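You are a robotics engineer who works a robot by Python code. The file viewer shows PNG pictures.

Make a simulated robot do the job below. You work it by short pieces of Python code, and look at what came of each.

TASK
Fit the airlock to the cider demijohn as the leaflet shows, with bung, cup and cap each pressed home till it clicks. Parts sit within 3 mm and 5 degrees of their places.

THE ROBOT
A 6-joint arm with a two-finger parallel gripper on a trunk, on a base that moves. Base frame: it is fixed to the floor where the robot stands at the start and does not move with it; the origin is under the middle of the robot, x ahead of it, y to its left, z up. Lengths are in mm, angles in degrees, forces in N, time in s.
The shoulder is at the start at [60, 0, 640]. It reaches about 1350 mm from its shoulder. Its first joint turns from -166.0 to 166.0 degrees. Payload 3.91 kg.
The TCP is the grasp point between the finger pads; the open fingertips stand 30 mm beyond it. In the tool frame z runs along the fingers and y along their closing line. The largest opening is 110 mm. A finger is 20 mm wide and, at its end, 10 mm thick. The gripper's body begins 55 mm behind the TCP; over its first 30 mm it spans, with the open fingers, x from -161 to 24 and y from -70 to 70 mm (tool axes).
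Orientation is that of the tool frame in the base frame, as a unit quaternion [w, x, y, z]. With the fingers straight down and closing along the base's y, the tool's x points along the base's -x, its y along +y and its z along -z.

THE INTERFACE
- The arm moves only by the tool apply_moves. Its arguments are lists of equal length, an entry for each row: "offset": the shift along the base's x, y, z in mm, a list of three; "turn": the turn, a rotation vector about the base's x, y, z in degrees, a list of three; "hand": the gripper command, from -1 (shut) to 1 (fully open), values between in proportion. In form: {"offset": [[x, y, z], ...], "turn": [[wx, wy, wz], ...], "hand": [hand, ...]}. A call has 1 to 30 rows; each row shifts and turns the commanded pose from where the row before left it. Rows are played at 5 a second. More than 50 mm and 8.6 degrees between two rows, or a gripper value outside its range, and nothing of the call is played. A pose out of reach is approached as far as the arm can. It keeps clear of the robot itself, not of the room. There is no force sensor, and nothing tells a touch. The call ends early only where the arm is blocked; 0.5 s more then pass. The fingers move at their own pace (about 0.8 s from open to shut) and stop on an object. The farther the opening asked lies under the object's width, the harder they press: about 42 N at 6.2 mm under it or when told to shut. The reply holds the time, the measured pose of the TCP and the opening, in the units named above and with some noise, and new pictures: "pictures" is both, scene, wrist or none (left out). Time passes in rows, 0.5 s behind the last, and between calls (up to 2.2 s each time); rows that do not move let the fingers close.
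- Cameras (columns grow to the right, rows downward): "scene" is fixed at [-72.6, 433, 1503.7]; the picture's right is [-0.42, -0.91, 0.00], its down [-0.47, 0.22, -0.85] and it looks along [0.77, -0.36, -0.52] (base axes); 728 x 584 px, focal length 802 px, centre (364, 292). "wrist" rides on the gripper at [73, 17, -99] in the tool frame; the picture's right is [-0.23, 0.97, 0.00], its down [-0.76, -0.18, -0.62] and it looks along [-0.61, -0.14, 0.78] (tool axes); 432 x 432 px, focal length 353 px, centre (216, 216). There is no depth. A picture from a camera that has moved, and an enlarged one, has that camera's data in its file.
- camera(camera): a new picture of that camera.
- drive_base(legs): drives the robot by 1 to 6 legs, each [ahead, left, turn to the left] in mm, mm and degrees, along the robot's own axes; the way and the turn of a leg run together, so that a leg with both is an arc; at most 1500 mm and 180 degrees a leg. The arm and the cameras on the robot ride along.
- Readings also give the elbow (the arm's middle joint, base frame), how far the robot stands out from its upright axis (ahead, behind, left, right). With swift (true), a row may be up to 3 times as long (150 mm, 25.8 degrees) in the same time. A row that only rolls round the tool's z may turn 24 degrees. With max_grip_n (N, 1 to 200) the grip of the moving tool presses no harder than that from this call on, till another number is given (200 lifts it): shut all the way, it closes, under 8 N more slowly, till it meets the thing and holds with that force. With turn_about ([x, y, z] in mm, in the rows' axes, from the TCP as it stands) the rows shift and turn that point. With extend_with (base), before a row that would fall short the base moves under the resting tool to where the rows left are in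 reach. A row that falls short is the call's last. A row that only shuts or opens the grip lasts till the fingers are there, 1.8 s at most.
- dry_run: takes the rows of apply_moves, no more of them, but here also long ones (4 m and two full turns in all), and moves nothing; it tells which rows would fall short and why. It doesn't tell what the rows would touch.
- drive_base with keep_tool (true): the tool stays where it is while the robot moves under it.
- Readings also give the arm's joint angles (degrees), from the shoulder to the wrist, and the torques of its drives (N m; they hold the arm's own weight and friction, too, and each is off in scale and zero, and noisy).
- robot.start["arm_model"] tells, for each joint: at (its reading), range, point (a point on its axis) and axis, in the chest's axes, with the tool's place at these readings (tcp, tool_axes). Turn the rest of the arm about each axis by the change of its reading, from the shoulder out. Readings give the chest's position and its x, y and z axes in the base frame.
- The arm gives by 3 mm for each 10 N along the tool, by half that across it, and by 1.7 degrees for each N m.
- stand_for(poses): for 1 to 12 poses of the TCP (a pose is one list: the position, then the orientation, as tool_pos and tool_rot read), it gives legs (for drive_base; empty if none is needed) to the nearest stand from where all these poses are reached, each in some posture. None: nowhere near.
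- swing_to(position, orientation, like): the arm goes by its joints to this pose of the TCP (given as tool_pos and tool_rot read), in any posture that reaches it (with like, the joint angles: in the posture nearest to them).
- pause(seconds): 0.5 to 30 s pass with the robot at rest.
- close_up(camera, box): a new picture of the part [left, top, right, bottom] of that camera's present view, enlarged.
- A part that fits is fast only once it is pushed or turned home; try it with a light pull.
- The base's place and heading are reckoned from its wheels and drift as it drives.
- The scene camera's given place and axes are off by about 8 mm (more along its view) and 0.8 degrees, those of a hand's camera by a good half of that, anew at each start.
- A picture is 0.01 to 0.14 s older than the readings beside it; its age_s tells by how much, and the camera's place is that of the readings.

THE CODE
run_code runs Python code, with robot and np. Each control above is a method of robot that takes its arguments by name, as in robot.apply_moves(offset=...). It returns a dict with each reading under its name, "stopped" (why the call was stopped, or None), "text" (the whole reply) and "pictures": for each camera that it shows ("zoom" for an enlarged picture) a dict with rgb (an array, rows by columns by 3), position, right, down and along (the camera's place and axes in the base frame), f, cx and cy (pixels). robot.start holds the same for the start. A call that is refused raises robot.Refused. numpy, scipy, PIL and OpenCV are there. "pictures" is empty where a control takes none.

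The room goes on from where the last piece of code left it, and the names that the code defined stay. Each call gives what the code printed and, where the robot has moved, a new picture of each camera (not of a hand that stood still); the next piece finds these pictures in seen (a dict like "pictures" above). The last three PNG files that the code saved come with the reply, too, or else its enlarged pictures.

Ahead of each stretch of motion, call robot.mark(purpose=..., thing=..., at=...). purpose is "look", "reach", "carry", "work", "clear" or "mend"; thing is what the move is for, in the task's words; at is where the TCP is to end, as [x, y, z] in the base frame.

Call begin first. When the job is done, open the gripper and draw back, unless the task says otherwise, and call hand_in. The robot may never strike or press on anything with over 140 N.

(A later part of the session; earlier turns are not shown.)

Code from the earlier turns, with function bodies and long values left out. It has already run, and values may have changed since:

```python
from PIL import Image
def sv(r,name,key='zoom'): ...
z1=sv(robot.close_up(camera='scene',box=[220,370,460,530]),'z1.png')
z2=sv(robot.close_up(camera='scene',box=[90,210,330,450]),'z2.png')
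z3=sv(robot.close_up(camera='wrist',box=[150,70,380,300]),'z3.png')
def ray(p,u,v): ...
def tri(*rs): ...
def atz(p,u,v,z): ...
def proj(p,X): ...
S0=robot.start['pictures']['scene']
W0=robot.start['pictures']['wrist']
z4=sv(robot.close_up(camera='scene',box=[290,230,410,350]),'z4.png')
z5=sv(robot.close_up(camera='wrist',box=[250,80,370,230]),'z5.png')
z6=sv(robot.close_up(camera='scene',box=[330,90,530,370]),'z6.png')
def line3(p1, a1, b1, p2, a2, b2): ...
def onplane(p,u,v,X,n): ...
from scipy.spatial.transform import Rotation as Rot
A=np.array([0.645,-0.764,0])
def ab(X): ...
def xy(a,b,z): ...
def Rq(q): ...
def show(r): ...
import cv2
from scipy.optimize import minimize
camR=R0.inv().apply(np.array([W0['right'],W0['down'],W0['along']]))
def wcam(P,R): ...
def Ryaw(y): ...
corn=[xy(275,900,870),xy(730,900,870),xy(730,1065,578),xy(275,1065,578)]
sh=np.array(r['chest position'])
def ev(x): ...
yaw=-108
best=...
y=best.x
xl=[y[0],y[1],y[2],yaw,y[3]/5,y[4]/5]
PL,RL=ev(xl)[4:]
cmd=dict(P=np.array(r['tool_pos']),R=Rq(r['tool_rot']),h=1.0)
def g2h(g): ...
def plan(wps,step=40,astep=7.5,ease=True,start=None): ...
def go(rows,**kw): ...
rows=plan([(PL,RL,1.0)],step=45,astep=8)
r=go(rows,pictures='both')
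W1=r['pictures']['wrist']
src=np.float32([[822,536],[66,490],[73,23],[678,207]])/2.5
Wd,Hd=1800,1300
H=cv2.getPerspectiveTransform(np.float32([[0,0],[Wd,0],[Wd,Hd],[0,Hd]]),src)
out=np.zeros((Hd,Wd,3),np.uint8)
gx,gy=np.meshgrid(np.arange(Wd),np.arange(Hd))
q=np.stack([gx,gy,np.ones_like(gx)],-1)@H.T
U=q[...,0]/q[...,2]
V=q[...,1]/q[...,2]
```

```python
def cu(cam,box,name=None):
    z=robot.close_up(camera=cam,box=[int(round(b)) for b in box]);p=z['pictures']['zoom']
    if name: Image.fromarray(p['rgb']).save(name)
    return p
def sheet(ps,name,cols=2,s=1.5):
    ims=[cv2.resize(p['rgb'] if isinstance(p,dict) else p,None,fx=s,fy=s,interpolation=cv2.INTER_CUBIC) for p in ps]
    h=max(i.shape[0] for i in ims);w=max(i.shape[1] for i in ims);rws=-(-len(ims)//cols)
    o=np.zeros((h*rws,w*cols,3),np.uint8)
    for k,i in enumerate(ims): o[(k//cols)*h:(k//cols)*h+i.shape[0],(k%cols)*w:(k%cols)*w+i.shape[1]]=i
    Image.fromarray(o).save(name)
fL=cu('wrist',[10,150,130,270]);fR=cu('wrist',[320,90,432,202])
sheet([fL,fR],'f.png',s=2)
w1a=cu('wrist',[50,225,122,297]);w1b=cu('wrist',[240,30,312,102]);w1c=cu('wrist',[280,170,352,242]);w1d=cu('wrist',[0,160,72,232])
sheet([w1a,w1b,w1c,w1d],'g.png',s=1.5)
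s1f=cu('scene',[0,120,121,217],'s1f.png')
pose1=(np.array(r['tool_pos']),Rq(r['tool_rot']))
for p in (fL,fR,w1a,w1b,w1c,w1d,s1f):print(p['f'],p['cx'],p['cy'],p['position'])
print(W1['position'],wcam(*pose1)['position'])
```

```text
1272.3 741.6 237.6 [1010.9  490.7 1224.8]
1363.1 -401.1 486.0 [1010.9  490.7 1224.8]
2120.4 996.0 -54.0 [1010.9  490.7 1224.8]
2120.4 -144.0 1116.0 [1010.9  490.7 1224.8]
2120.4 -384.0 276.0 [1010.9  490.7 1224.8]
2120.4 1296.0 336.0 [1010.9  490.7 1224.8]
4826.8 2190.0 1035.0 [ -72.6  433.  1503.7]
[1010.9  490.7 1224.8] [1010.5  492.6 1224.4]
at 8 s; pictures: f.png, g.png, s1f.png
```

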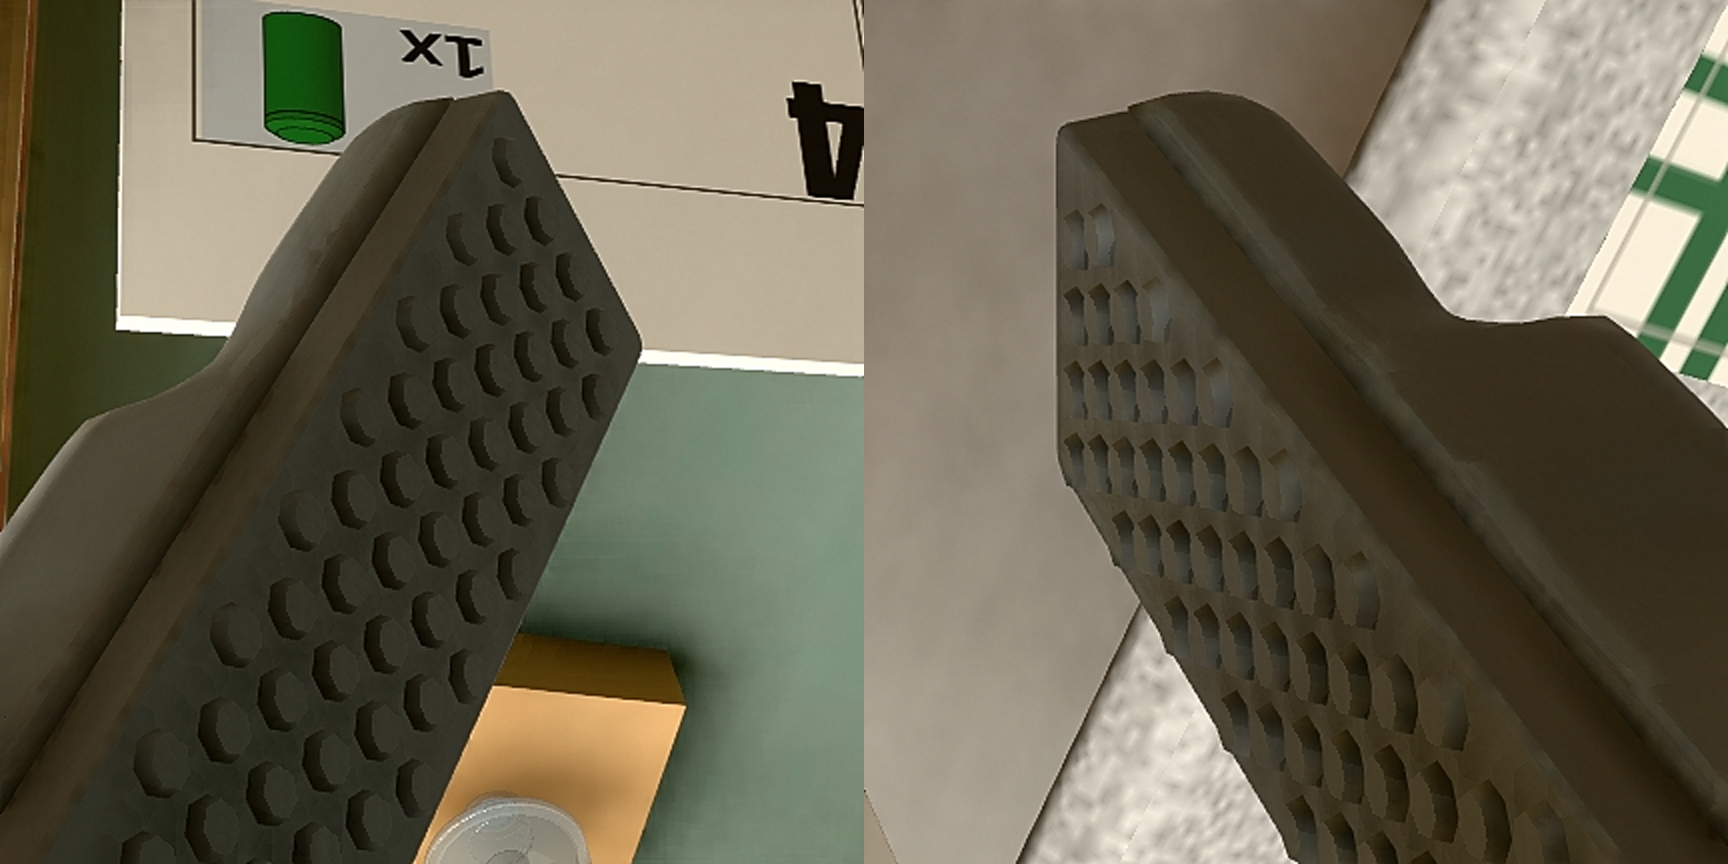

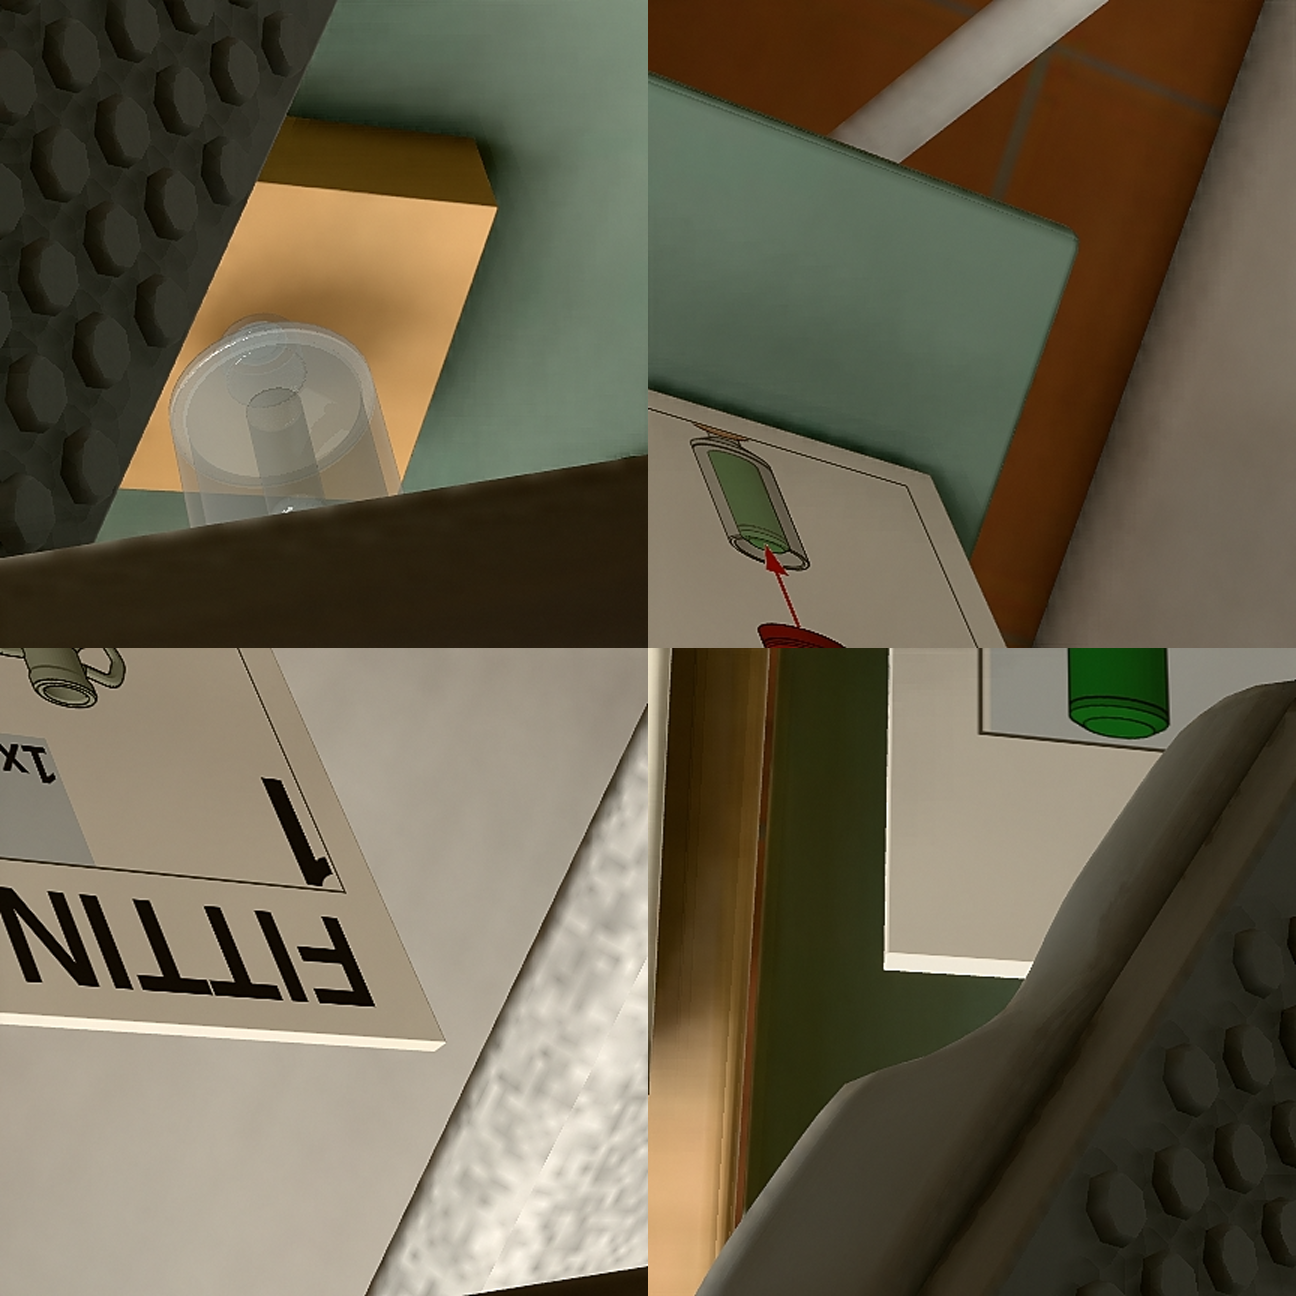

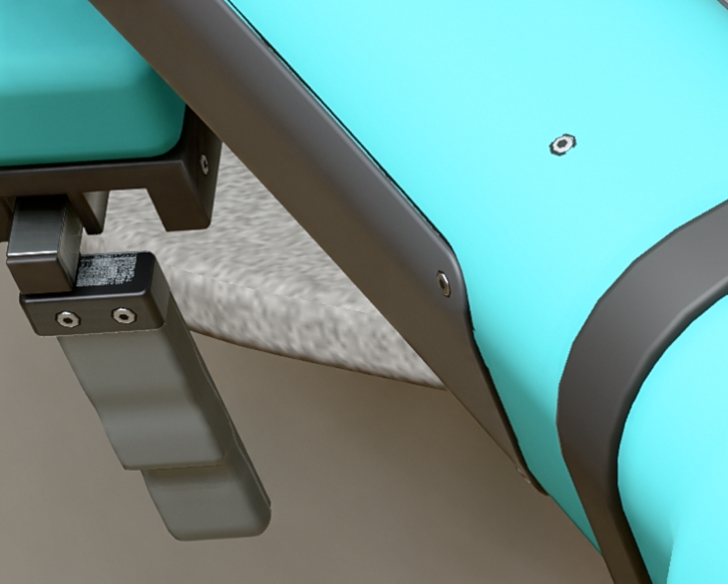

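```python
from scipy.optimize import least_squares
def full(p,u,v):  # normalised image coords
    return np.array([(u-p['cx'])/p['f'],(v-p['cy'])/p['f']])
def cframe(p): return np.array(p['position'],float),np.array([p['right'],p['down'],p['along']],float)
# nominal mount, from the pictures' camera data and tool readings
tc=dict(position=np.array([73,17,-99.]),right=camR[0],down=camR[1],along=camR[2])
tipobs=[((10,-55,30),full(fL,507/2,90/2)),((-10,-55,30),full(fL,644/2,347/2)),((10,55,30),full(fR,193/2,129/2)),((-10,55,30),full(fR,196/2,475/2))]
for X,n in tipobs:
    q=camR@(np.array(X)-tc['position']);print(X,q[:2]/q[2]*353.4+216,n*353.4+216)
rr=[robot.camera(camera='wrist') for i in range(6)]
print(rr[0].keys())
for x in rr: print(x.get('tool_pos'),x.get('tool_rot'),x['pictures']['wrist']['position'],x['pictures']['wrist']['along']*1000)
```

```text
(10, -55, 30) [ 83.6 169.6] [ 80.4 162.5]
(-10, -55, 30) [103.5 206.4] [ 99.4 198.2]
(10, 55, 30) [351.3 112.4] [345.  106.7]
(-10, 55, 30) [351.  157.9] [345.4 151.6]
dict_keys(['stopped', 'text', 'taken', 'pictures'])
None None [1010.9  490.7 1224.8] [  15.9 -653.8 -756.5]
None None [1010.9  490.7 1224.8] [  15.9 -653.8 -756.5]
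None None [1010.9  490.7 1224.8] [  15.9 -653.8 -756.5]
None None [1010.9  490.7 1224.8] [  15.9 -653.8 -756.5]
None None [1010.9  490.7 1224.8] [  15.9 -653.8 -756.5]
None None [1010.9  490.7 1224.8] [  15.9 -653.8 -756.5]
at 8 s; pictures: none, as the robot has not moved
```

```python
camP=np.array([73,17,-99.])
u_,s_,vt=np.linalg.svd(camR);camR=u_@vt
def toolpose(p):
    o,M=cframe(p);u_,s_,vt=np.linalg.svd(M);M=u_@vt
    R=M.T@camR   # tool->base
    return o-R@camP,R
print(toolpose(W0)[0],toolpose(W1)[0],PL)
OBS=[]  # (name, view, picture, u, v, sigma px in that picture)
def ob(n,view,p,u,v,s=1.5): OBS.append((n,view,p,u,v,s))
ob('bungtop','S',z1,620,206);ob('bungtop','W0',z3,43,222,1)
ob('greentop','S',z1,523,269);ob('greentop','W0',z3,125,174,1)
ob('cuptop','S',z1,311,262);ob('cuptop','W0',z5,208,233)
ob('captop','S',z1,119,240);ob('captop','W0',z5,275,375)
ob('tabc','S',S0,481.5,396.5,1);ob('tabc','W0',W0,107,215,1)
ob('leafR','S',z2,524,42,2);ob('leafR','W1',w1c,436/1.5,403/1.5,2)
ob('leafL','S',z2,139,343,2);ob('leafL','W1',w1d,237/1.5,321/1.5,2)
ob('blk++','W0',z5,161,250);ob('blk++','W1',w1a,497/1.5,207/1.5)
ob('blk+-','W0',z5,62,152);ob('blk+-','W1',w1a,400/1.5,497/1.5,3)
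FOBS=[(np.array(X,float),n) for X,n in tipobs]
# tool-fixed points seen by the scene camera: (tool point, wrist picture of that stop, scene picture, u, v, sigma)
TOBS=[]
def cams(x,p,view):
    if view=='S':
        o,M=cframe(S0);return o+x[6:9],M@Rot.from_rotvec(np.radians(x[9:12])).as_matrix().T
    P,R=tpose(x,p,view)
    return P+R@(camP+x[0:3]),camR@Rot.from_rotvec(np.radians(x[3:6])).as_matrix().T@R.T
VIEWS=['W0','W1']
def tpose(x,p,view):
    P,R=toolpose(p)
    if view in VIEWS:
        i=15+6*VIEWS.index(view);P=P+x[i:i+3];R=Rot.from_rotvec(np.radians(x[i+3:i+6])).as_matrix()@R
    if view=='W0':
        D=Rot.from_rotvec([0,0,np.radians(x[14])]).as_matrix();P=D@P+np.r_[x[12:14],0];R=D@R
    return P,R
def cal(p,view='W'):
    o,M=cams(XC,p,view);q=dict(p);q.update(position=o,right=M[0],down=M[1],along=M[2]);return q
EXTRA=[]
def bundle(verbose=True):
    global XC,PT
    names=sorted({o[0] for o in OBS});n0=15+6*len(VIEWS)
    x0=np.zeros(n0+3*len(names))
    for i,n in enumerate(names): x0[n0+3*i:n0+3*i+3]=tri(*[ray(o[2],o[3],o[4]) for o in OBS if o[0]==n])[0]
    sig=np.r_[[3]*3,[.35]*3,[7]*3,[.6]*3,3,3,.4,([.5]*3+[.08]*3)*len(VIEWS)]
    def res(x,det=False):
        o_=[x[:n0]/sig];pt={n:x[n0+3*i:n0+3*i+3] for i,n in enumerate(names)}
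        for n,view,p,u,v,s in OBS:
            o,M=cams(x,p,view);q=M@(pt[n]-o);e=(q[:2]/q[2]-full(p,u,v))*p['f'];o_.append(e/s)
            if det: print(n,view,e,'mm',e*q[2]/p['f'])
        Mw=camR@Rot.from_rotvec(np.radians(x[3:6])).as_matrix().T
        for X,nn in FOBS:
            q=Mw@(X-camP-x[:3]);e=(q[:2]/q[2]-nn)*q[2];o_.append(e/0.4)
            if det: print('finger',X,e)
        for X,view,pw,ps,u,v,s in TOBS:
            P,R=tpose(x,pw,view);o,M=cams(x,ps,'S');q=M@(P+R@X-o);e=(q[:2]/q[2]-full(ps,u,v))*q[2];o_.append(e/s)
            if det: print('tool in scene',view,X,e)
        for f in EXTRA: o_.append(np.atleast_1d(f(pt)))
        return np.concatenate(o_)
    s=least_squares(res,x0,loss='soft_l1',f_scale=2);XC=s.x[:n0]
    PT={n:s.x[n0+3*i:n0+3*i+3] for i,n in enumerate(names)}
    sd=np.sqrt(np.diag(np.linalg.inv(s.jac.T@s.jac)))
    if verbose: res(s.x,True)
    print('wrist',XC[:3],XC[3:6].round(2).tolist(),'scene',XC[6:9],XC[9:12].round(2).tolist(),'drift',XC[12:15],'cost',s.cost)
    for i,n in enumerate(names): print(n,PT[n],'ab',ab(PT[n]),'sd',sd[n0+3*i:n0+3*i+3])
EXTRA.append(lambda pt:(pt['leafR'][2]-pt['leafL'][2])/0.5)
EXTRA.append(lambda pt:(pt['blk++'][2]-pt['blk+-'][2])/0.3)
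# fingertips in the first scene picture
for X in [(10,-55,30),(-10,-55,30),(10,55,30),(-10,55,30)]:
    P,R=toolpose(W0);print(X,proj(z6,P+R@X));P,R=toolpose(W1);print('   ',proj(s1f,P+R@X))
Image.fromarray(z6['rgb'][330:584,220:540]).resize((1280,1016),Image.BICUBIC).save('t.png')
bundle()
```

```text
[ 592.2   43.6 1014.5] [1014.9  411.4 1129.4] [1013.   411.3 1126.6]
(10, -55, 30) [450.7 482.2]
    [119.5 395.8]
(-10, -55, 30) [432.2 464.6]
    [215.3 390.4]
(10, 55, 30) [274.8 530.6]
    [176.1  21.1]
(-10, 55, 30) [258.5 511.4]
    [266.8  16.7]
bungtop S [0.3 0.1] mm [0.1 0. ]
bungtop W0 [0.2 0.1] mm [0.1 0.1]
greentop S [-0.5 -0.2] mm [-0.2 -0.1]
greentop W0 [-0.3 -0.2] mm [-0.2 -0.1]
cuptop S [0.2 0.2] mm [0.1 0.1]
cuptop W0 [0.2 0.2] mm [0.1 0.1]
captop S [0.1 0.2] mm [0.1 0.1]
captop W0 [0.1 0.2] mm [0.1 0.1]
tabc S [-0.2  0. ] mm [-0.4  0.1]
tabc W0 [-0.2 -0. ] mm [-0.4 -0. ]
leafR S [ 0.9 -0.7] mm [ 0.7 -0.5]
leafR W1 [-0.3 -0.4] mm [-0.1 -0.1]
leafL S [-0.8 -0.1] mm [-0.5 -0. ]
leafL W1 [0.1 0.2] mm [0. 0.]
blk++ W0 [-0.1 -0.4] mm [-0.1 -0.2]
blk++ W1 [ 0.1 -0.2] mm [ 0.  -0.1]
blk+- W0 [0.2 0.3] mm [0.1 0.1]
blk+- W1 [-0.2  0.9] mm [-0.1  0.3]
finger [ 10. -55.  30.] [-0.1 -0.3]
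finger [-10. -55.  30.] [0.2 0.4]
finger [10. 55. 30.] [ 0.1 -0.2]
finger [-10.  55.  30.] [-0.1  0.1]
wrist [-1.9  1.9 -2.8] [0.3, -0.01, -0.27] scene [-0.7  4.   4.9] [0.26, -0.95, -0.13] drift [ 0.5 -0.  -0.1] cost 4.833854713093019
blk++ [816.7 108.2 647.6] ab [444.1 693.7 647.6] sd [2.2 2.6 5.1]
blk+- [750.2  65.9 647.6] ab [433.6 615.6 647.6] sd [2.3 2.8 5.1]
bungtop [811.1 -77.1 654. ] ab [582.  569.9 654. ] sd [6.8 3.9 8.2]
captop [929.5 168.4 630.8] ab [470.8 818.8 630.8] sd [5.1 2.7 4.6]
cuptop [761.7 120.8 729.2] ab [399.  659.9 729.2] sd [4.1 2.6 4.3]
greentop [771.1   2.4 672. ] ab [495.5 590.6 672. ] sd [5.1 3.1 6.2]
leafL [889.  365.6 882. ] ab [294.1 915.  882. ] sd [1.6 1.3 3.4]
leafR [1155.    39.9  882.1] ab [714.5 908.2 882.1] sd [2.6 3.2 3.4]
tabc [ 860.1 -219.5  622.2] ab [722.5 515.6 622.2] sd [13.   9.1 15. ]
at 8 s; pictures: t.png
```

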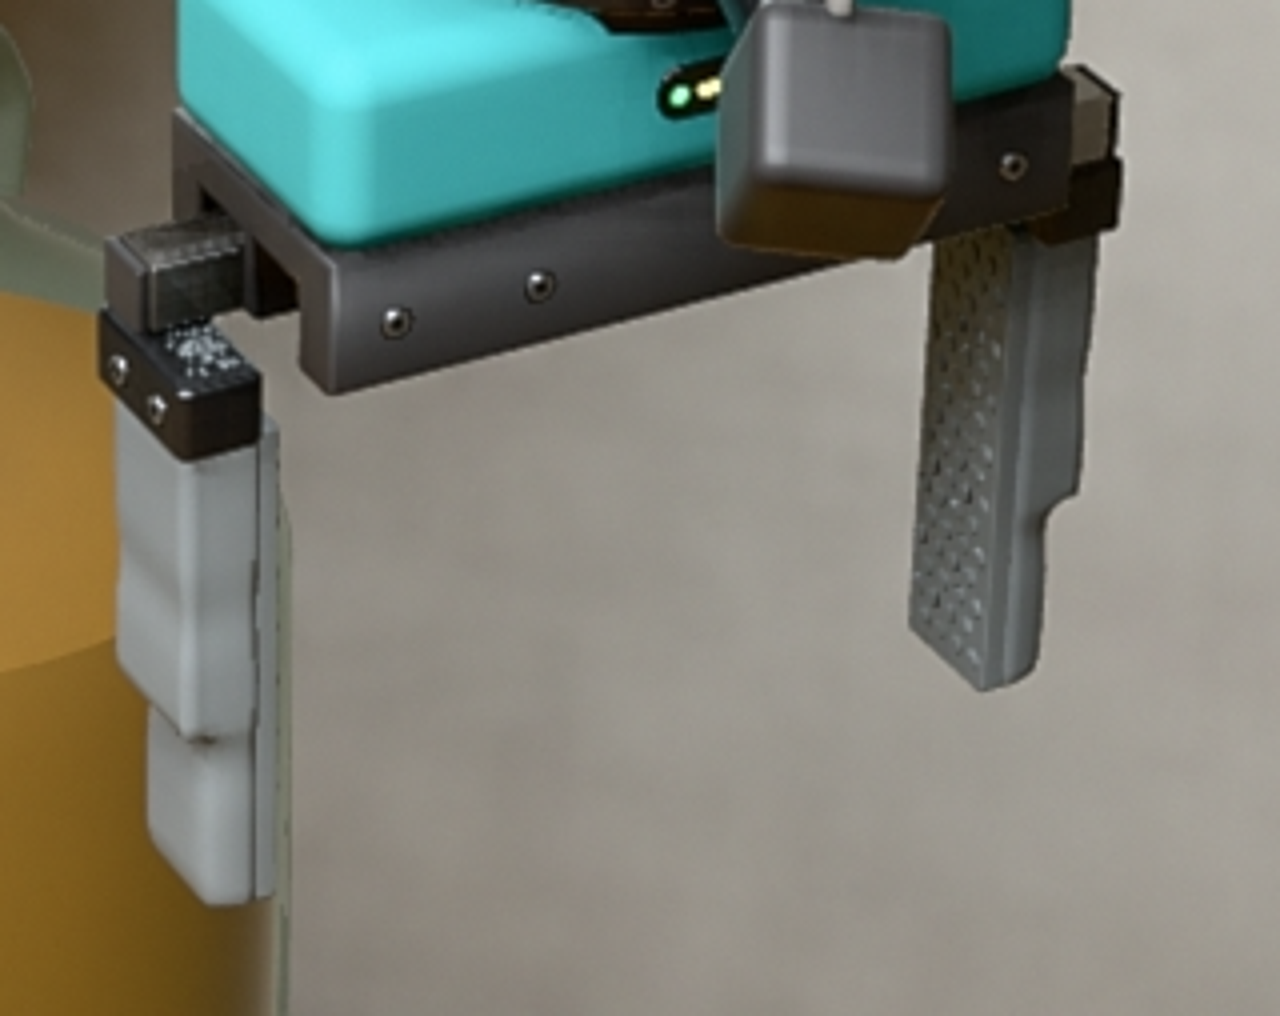

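```python
TOBS[:]=[(np.array([10,-55,30.]),'W0',W0,z6,466,502.7,.6),(np.array([-10,-55,30.]),'W0',W0,z6,447.5,488.5,.6),(np.array([10,55,30.]),'W0',W0,z6,288.8,554,.6),(np.array([0,-63,30.]),'W1',W1,s1f,221,538,1.5)]
bundle()
zt=618
cS=cal(z1,'S')
print('jar front bottom',ab(atz(cS,385,231,zt)))
# jar silhouette rays
for zz in (700,):
    oL,dL=ray(cS,243,50);oR,dR=ray(cS,533,80)
hl=dL[:2]/np.linalg.norm(dL[:2]);hr=dR[:2]/np.linalg.norm(dR[:2]);half=np.arccos(hl@hr)/2;mid=(hl+hr)/np.linalg.norm(hl+hr)
fr=np.linalg.norm((atz(cS,385,231,zt)-oL)[:2])
for inset in (0,5,8):
    D=(fr-inset)/(1-np.sin(half));c=np.r_[oL[:2]+mid*D,zt];print(inset,'R',D*np.sin(half),c,ab(c))
c4=cal(z4,'S');o,d=ray(c4,337,110);t=D/np.linalg.norm(d[:2]);print('neck',o+d*t,ab(o+d*t),'dia',153*t/c4['f'])
for n,w in dict(bungtop=68,greentop=49,cuptop=82,captop=87).items():
    dep=(PT[n]-cS['position'])@cS['along'];print(n,w*dep/cS['f'])
```

```text
bungtop S [0.6 0.1] mm [0.3 0.1]
bungtop W0 [0.4 0.2] mm [0.3 0.1]
greentop S [-0.2 -0.1] mm [-0.1 -0. ]
greentop W0 [-0.1 -0.1] mm [-0.1 -0. ]
cuptop S [0.3 0.2] mm [0.1 0.1]
cuptop W0 [0.2 0.3] mm [0.1 0.1]
captop S [0.1 0.2] mm [0.1 0.1]
captop W0 [0.1 0.2] mm [0.1 0.1]
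tabc S [-0.2  0. ] mm [-0.3  0.1]
tabc W0 [-0.2 -0. ] mm [-0.3 -0. ]
leafR S [ 1.3 -0.2] mm [ 0.9 -0.1]
leafR W1 [-0.3 -0.6] mm [-0.1 -0.1]
leafL S [ 0.  -1.1] mm [ 0.  -0.6]
leafL W1 [-0.1  0.1] mm [-0.  0.]
blk++ W0 [-0.1 -0.4] mm [-0.1 -0.2]
blk++ W1 [ 0.1 -0.2] mm [ 0.  -0.1]
blk+- W0 [0.1 0.4] mm [0.1 0.2]
blk+- W1 [-0.4  1. ] mm [-0.1  0.3]
finger [ 10. -55.  30.] [-0.1 -0.2]
finger [-10. -55.  30.] [0.2 0.4]
finger [10. 55. 30.] [ 0.1 -0.2]
finger [-10.  55.  30.] [-0.1  0.1]
tool in scene W0 [ 10. -55.  30.] [-0.5  0.9]
tool in scene W0 [-10. -55.  30.] [-0.6 -0.9]
tool in scene W0 [10. 55. 30.] [1.1 0.2]
tool in scene W1 [  0. -63.  30.] [-1.8 -0.7]
wrist [-1.6  1.4 -2.8] [0.14, -0.12, -0.33] scene [0.2 4.7 2.5] [0.33, -1.16, -0.16] drift [ 3.1  0.5 -0.1] cost 10.844689028181975
blk++ [818.6 109.  651. ] ab [444.7 695.7 651. ] sd [1.9 2.1 3.7]
blk+- [752.4  66.8 650.9] ab [434.2 617.9 650.9] sd [2.  2.3 3.7]
bungtop [814.8 -76.  654.1] ab [583.6 573.4 654.1] sd [4.4 3.2 5.5]
captop [933.4 169.6 631.7] ab [472.4 822.5 631.7] sd [3.7 2.1 4.2]
cuptop [765.7 121.8 728.9] ab [400.8 663.5 728.9] sd [2.6 2.1 2.8]
greentop [775.    3.3 671.8] ab [497.3 594.2 671.8] sd [3.1 2.6 4. ]
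leafL [890.3 366.2 884.7] ab [294.5 916.4 884.7] sd [1.2 1.1 2. ]
leafR [1154.8   41.5  884.8] ab [713.1 909.  884.8] sd [2.  2.5 2.1]
tabc [ 862.9 -217.6  623.3] ab [722.8 518.9 623.3] sd [10.   7.7 11.7]
jar front bottom [552.1 700.3 618. ]
0 R 82.69913200248126 [965.5  -7.2 618. ] [628.3 733.  618. ]
5 R 82.30403642549979 [960.5  -5.1 618. ] [623.4 730.5 618. ]
8 R 82.0669790793109 [957.5  -3.8 618. ] [620.6 729.1 618. ]
neck [957.6  -3.6 916.3] [620.4 729.3 916.3] dia 49.626953605619995
bungtop 36.67269328689516
greentop 25.043205452069845
cuptop 39.24571497403125
captop 47.48222152487205
at 8 s; pictures: none, as the robot has not moved
```

```python
neck=xy(621,729,916);YW=-80;RW=Ryaw(YW)
P2=xy(565,575,950)
def slerp(Ra,Rb,f): return Rot.from_rotvec((Rb*Ra.inv()).as_rotvec()*f)*Ra
for f in (.3,.4,.5,.6,.7,.8,1):
    P=cmd['P']+f*(P2-cmd['P']);R=slerp(cmd['R'],RW,f);c=wcam(P,R)
    print(f,ab(P),'neck',proj(c,neck),*[(n,proj(c,PT[n]).round().tolist()) for n in ('bungtop','greentop','cuptop','captop')])
# door: scene silhouettes with the calibrated camera
cS0=cal(S0,'S');cW0=cal(W0,'W0')
print('door face',ab(atz(cW0,345/3,0,0)),ab(atz(cW0,90/3,505/3,0)))
for z in (860,880,900,920):print(z,'knob',ab(atz(cS0,555,406,z)),ab(atz(cS0,657,433,z)),ab(atz(cW0,2,10,z)))
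o,d=ray(cS0,585,420)
for a in (300,330,360,390): print(ab(o+d*(a-o@A)/(d@A)))
print('counter',[ab(x) for x in line3(cS0,(278/2,802/2),(863/2,993/2),cW0,(960/3,0),(1296/3,340/3))])
print('shoulder',ab(sh))
```

```text
0.3 [ 406.9  899.9 1073.6] neck [264.6 290.9] ('bungtop', [151.0, 248.0]) ('greentop', [109.0, 237.0]) ('cuptop', [58.0, 211.0]) ('captop', [137.0, 99.0])
0.4 [ 429.4  853.5 1056. ] neck [273.9 274.1] ('bungtop', [151.0, 228.0]) ('greentop', [107.0, 212.0]) ('cuptop', [52.0, 174.0]) ('captop', [147.0, 61.0])
0.5 [ 452.   807.  1038.3] neck [289.2 253.5] ('bungtop', [153.0, 206.0]) ('greentop', [107.0, 183.0]) ('cuptop', [48.0, 131.0]) ('captop', [161.0, 17.0])
0.6 [ 474.6  760.6 1020.6] neck [313.2 228. ] ('bungtop', [158.0, 182.0]) ('greentop', [111.0, 150.0]) ('cuptop', [48.0, 79.0]) ('captop', [182.0, -35.0])
0.7 [ 497.1  714.2 1003. ] neck [350.5 195.2] ('bungtop', [167.0, 154.0]) ('greentop', [118.0, 113.0]) ('cuptop', [53.0, 15.0]) ('captop', [212.0, -96.0])
0.8 [519.7 667.7 985.3] neck [409.6 150.9] ('bungtop', [181.0, 123.0]) ('greentop', [130.0, 69.0]) ('cuptop', [64.0, -66.0]) ('captop', [253.0, -170.0])
1 [564.8 574.8 950. ] neck [697.3 -24.5] ('bungtop', [227.0, 45.0]) ('greentop', [178.0, -47.0]) ('cuptop', [124.0, -323.0]) ('captop', [399.0, -391.0])
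door face [571.  302.8   0. ] [1238.1  296.3    0. ]
860 knob [445.8 349.4 860. ] [443.8 225.  860. ] [403.5 353.8 860. ]
880 knob [420.2 345.7 880. ] [418.3 225.1 880. ] [394.8 360.5 880. ]
900 knob [394.6 341.9 900. ] [392.7 225.1 900. ] [386.  367.3 900. ]
920 knob [369.  338.1 920. ] [367.2 225.2 920. ] [377.2 374.  920. ]
[300.  295.8 965.8]
[330.  298.8 942. ]
[360.  301.8 918.2]
[390.  304.9 894.4]
counter [array([276.8, 878.1, 822.7]), array([276.4, 451.6, 816.1])]
shoulder [-51.2 159.9 638.5]
at 8 s; pictures: none, as the robot has not moved
```

```python
Pm=xy(515,770,1030);Rm=slerp(cmd['R'],RW,.65);c=wcam(Pm,Rm)
print('neck',proj(c,neck),*[(n,proj(c,PT[n]).round().tolist()) for n in ('bungtop','greentop','cuptop','captop')])
# resync the commanded pose to the arm's
cmd['P']=toolpose(W1)[0].copy();print(np.degrees((Rot.from_matrix(toolpose(W1)[1])*cmd['R'].inv()).as_rotvec()))
rows=plan([(Pm,Rm,1.0)],step=45,astep=7)
robot.mark(purpose='reach',thing='bung',at=[815,-76,672])
r=go(rows,pictures='both');show(r)
W2=r['pictures']['wrist'];S2=r['pictures']['scene']
print(toolpose(W2)[0]-cmd['P'],np.degrees((Rot.from_matrix(toolpose(W2)[1])*cmd['R'].inv()).as_rotvec()))
Image.fromarray(W2['rgb']).resize((1080,1080),Image.LANCZOS).save('w2.png')
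```

```text
neck [267.3 212.6] ('bungtop', [134.0, 169.0]) ('greentop', [83.0, 135.0]) ('cuptop', [11.0, 55.0]) ('captop', [156.0, -54.0])
[-0.  -0.1 -0.2]
stopped None
time 9.9
tool_pos [919.3, 104.2, 1030.0]
tool_rot [0.068, 0.704, 0.705, 0.044]
finger_gap 109.7
joint angles [42.2, 20.1, 0.0, 69.0, -1.5, 81.6, 87.8]
joint torques [0.92, -41.21, 0.67, -21.7, -0.58, -0.04, 0.13]
elbow [333.9, 131.3, 1183.4]
robot x, y, heading [41.8, 105.7, 39.8]
[-1.4  0.8 -0.2] [-0.3  0.2 -0.4]
at 10 s; pictures: scene, wrist, w2.png
```

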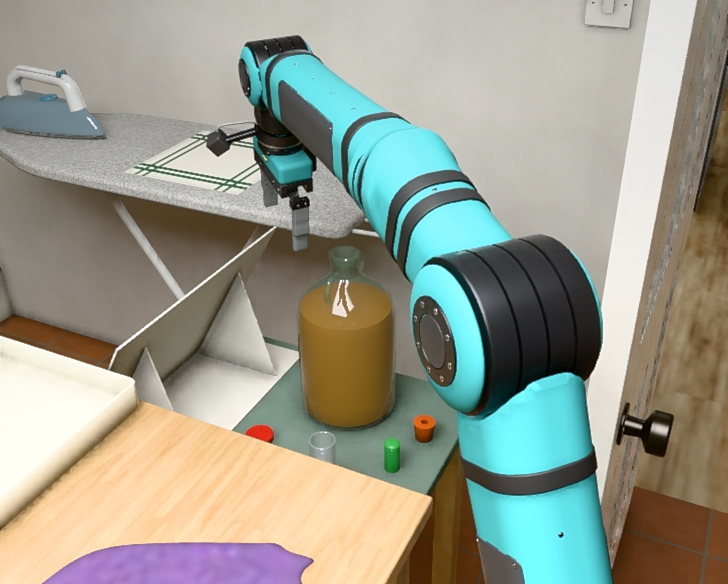

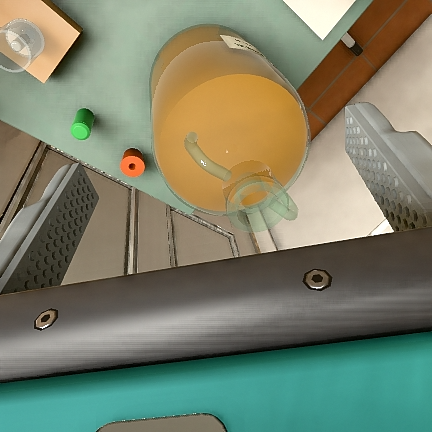

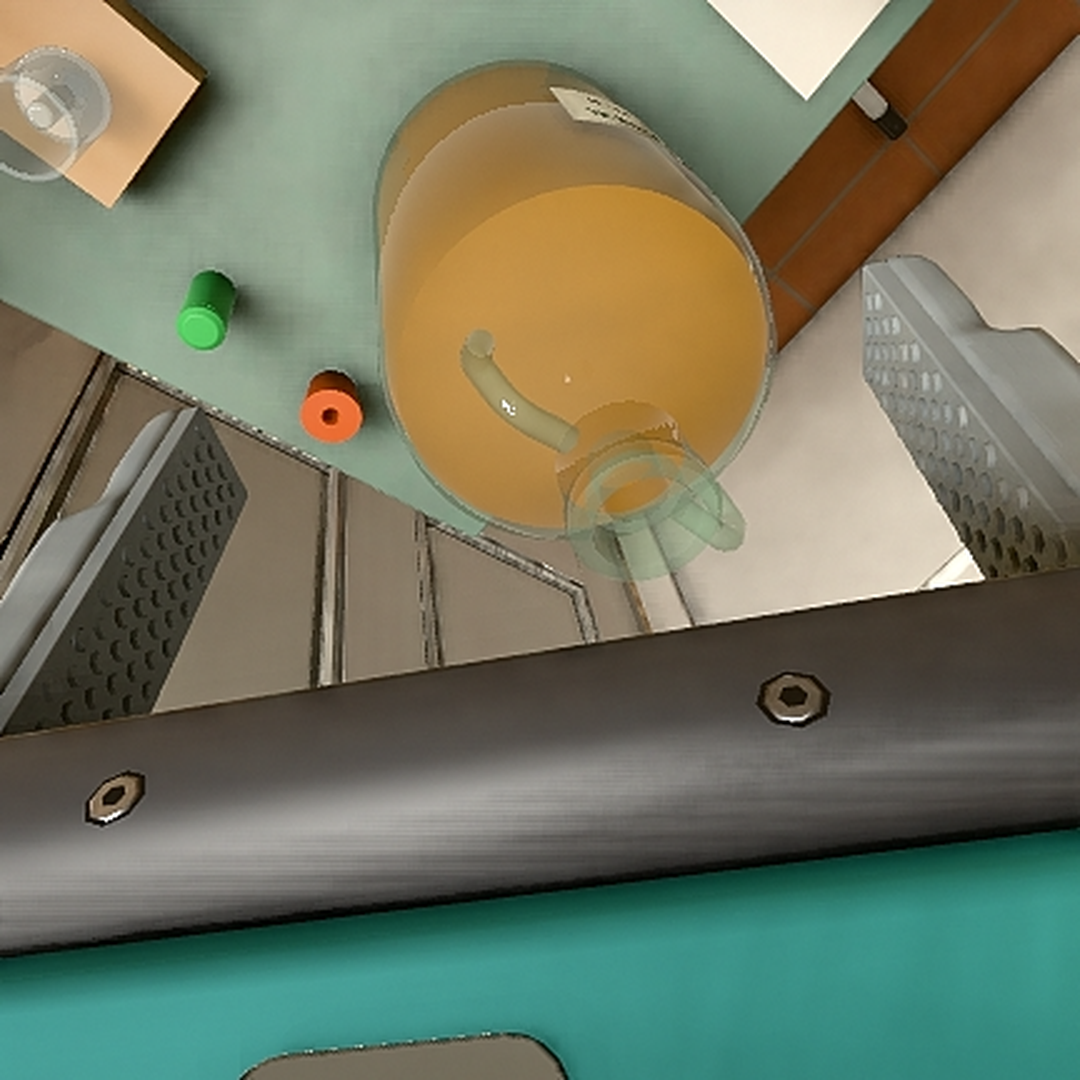

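```python
w2a=cu('wrist',[222,164,294,236]);w2b=cu('wrist',[105,130,177,202]);w2c=cu('wrist',[48,86,120,158]);w2d=cu('wrist',[0,0,90,90]);w2e=cu('wrist',[290,4,362,76]);w2f=cu('wrist',[160,170,232,242])
sheet([w2a,w2b,w2c,w2d,w2e,w2f],'g.png',cols=3,s=1.5)
s2a=cu('scene',[250,170,371,267]);s2b=cu('scene',[372,388,493,485]);s2c=cu('scene',[230,385,351,482]);s2d=cu('scene',[190,270,311,367])
sheet([s2a,s2b,s2c,s2d],'h.png',s=1.25)
s2n=cu('scene',[310,232,382,290]);sheet([s2n],'n.png',cols=1,s=1.5)
print(s2n['f'])
```

```text
8078.0
at 10 s; pictures: g.png, h.png, n.png
```

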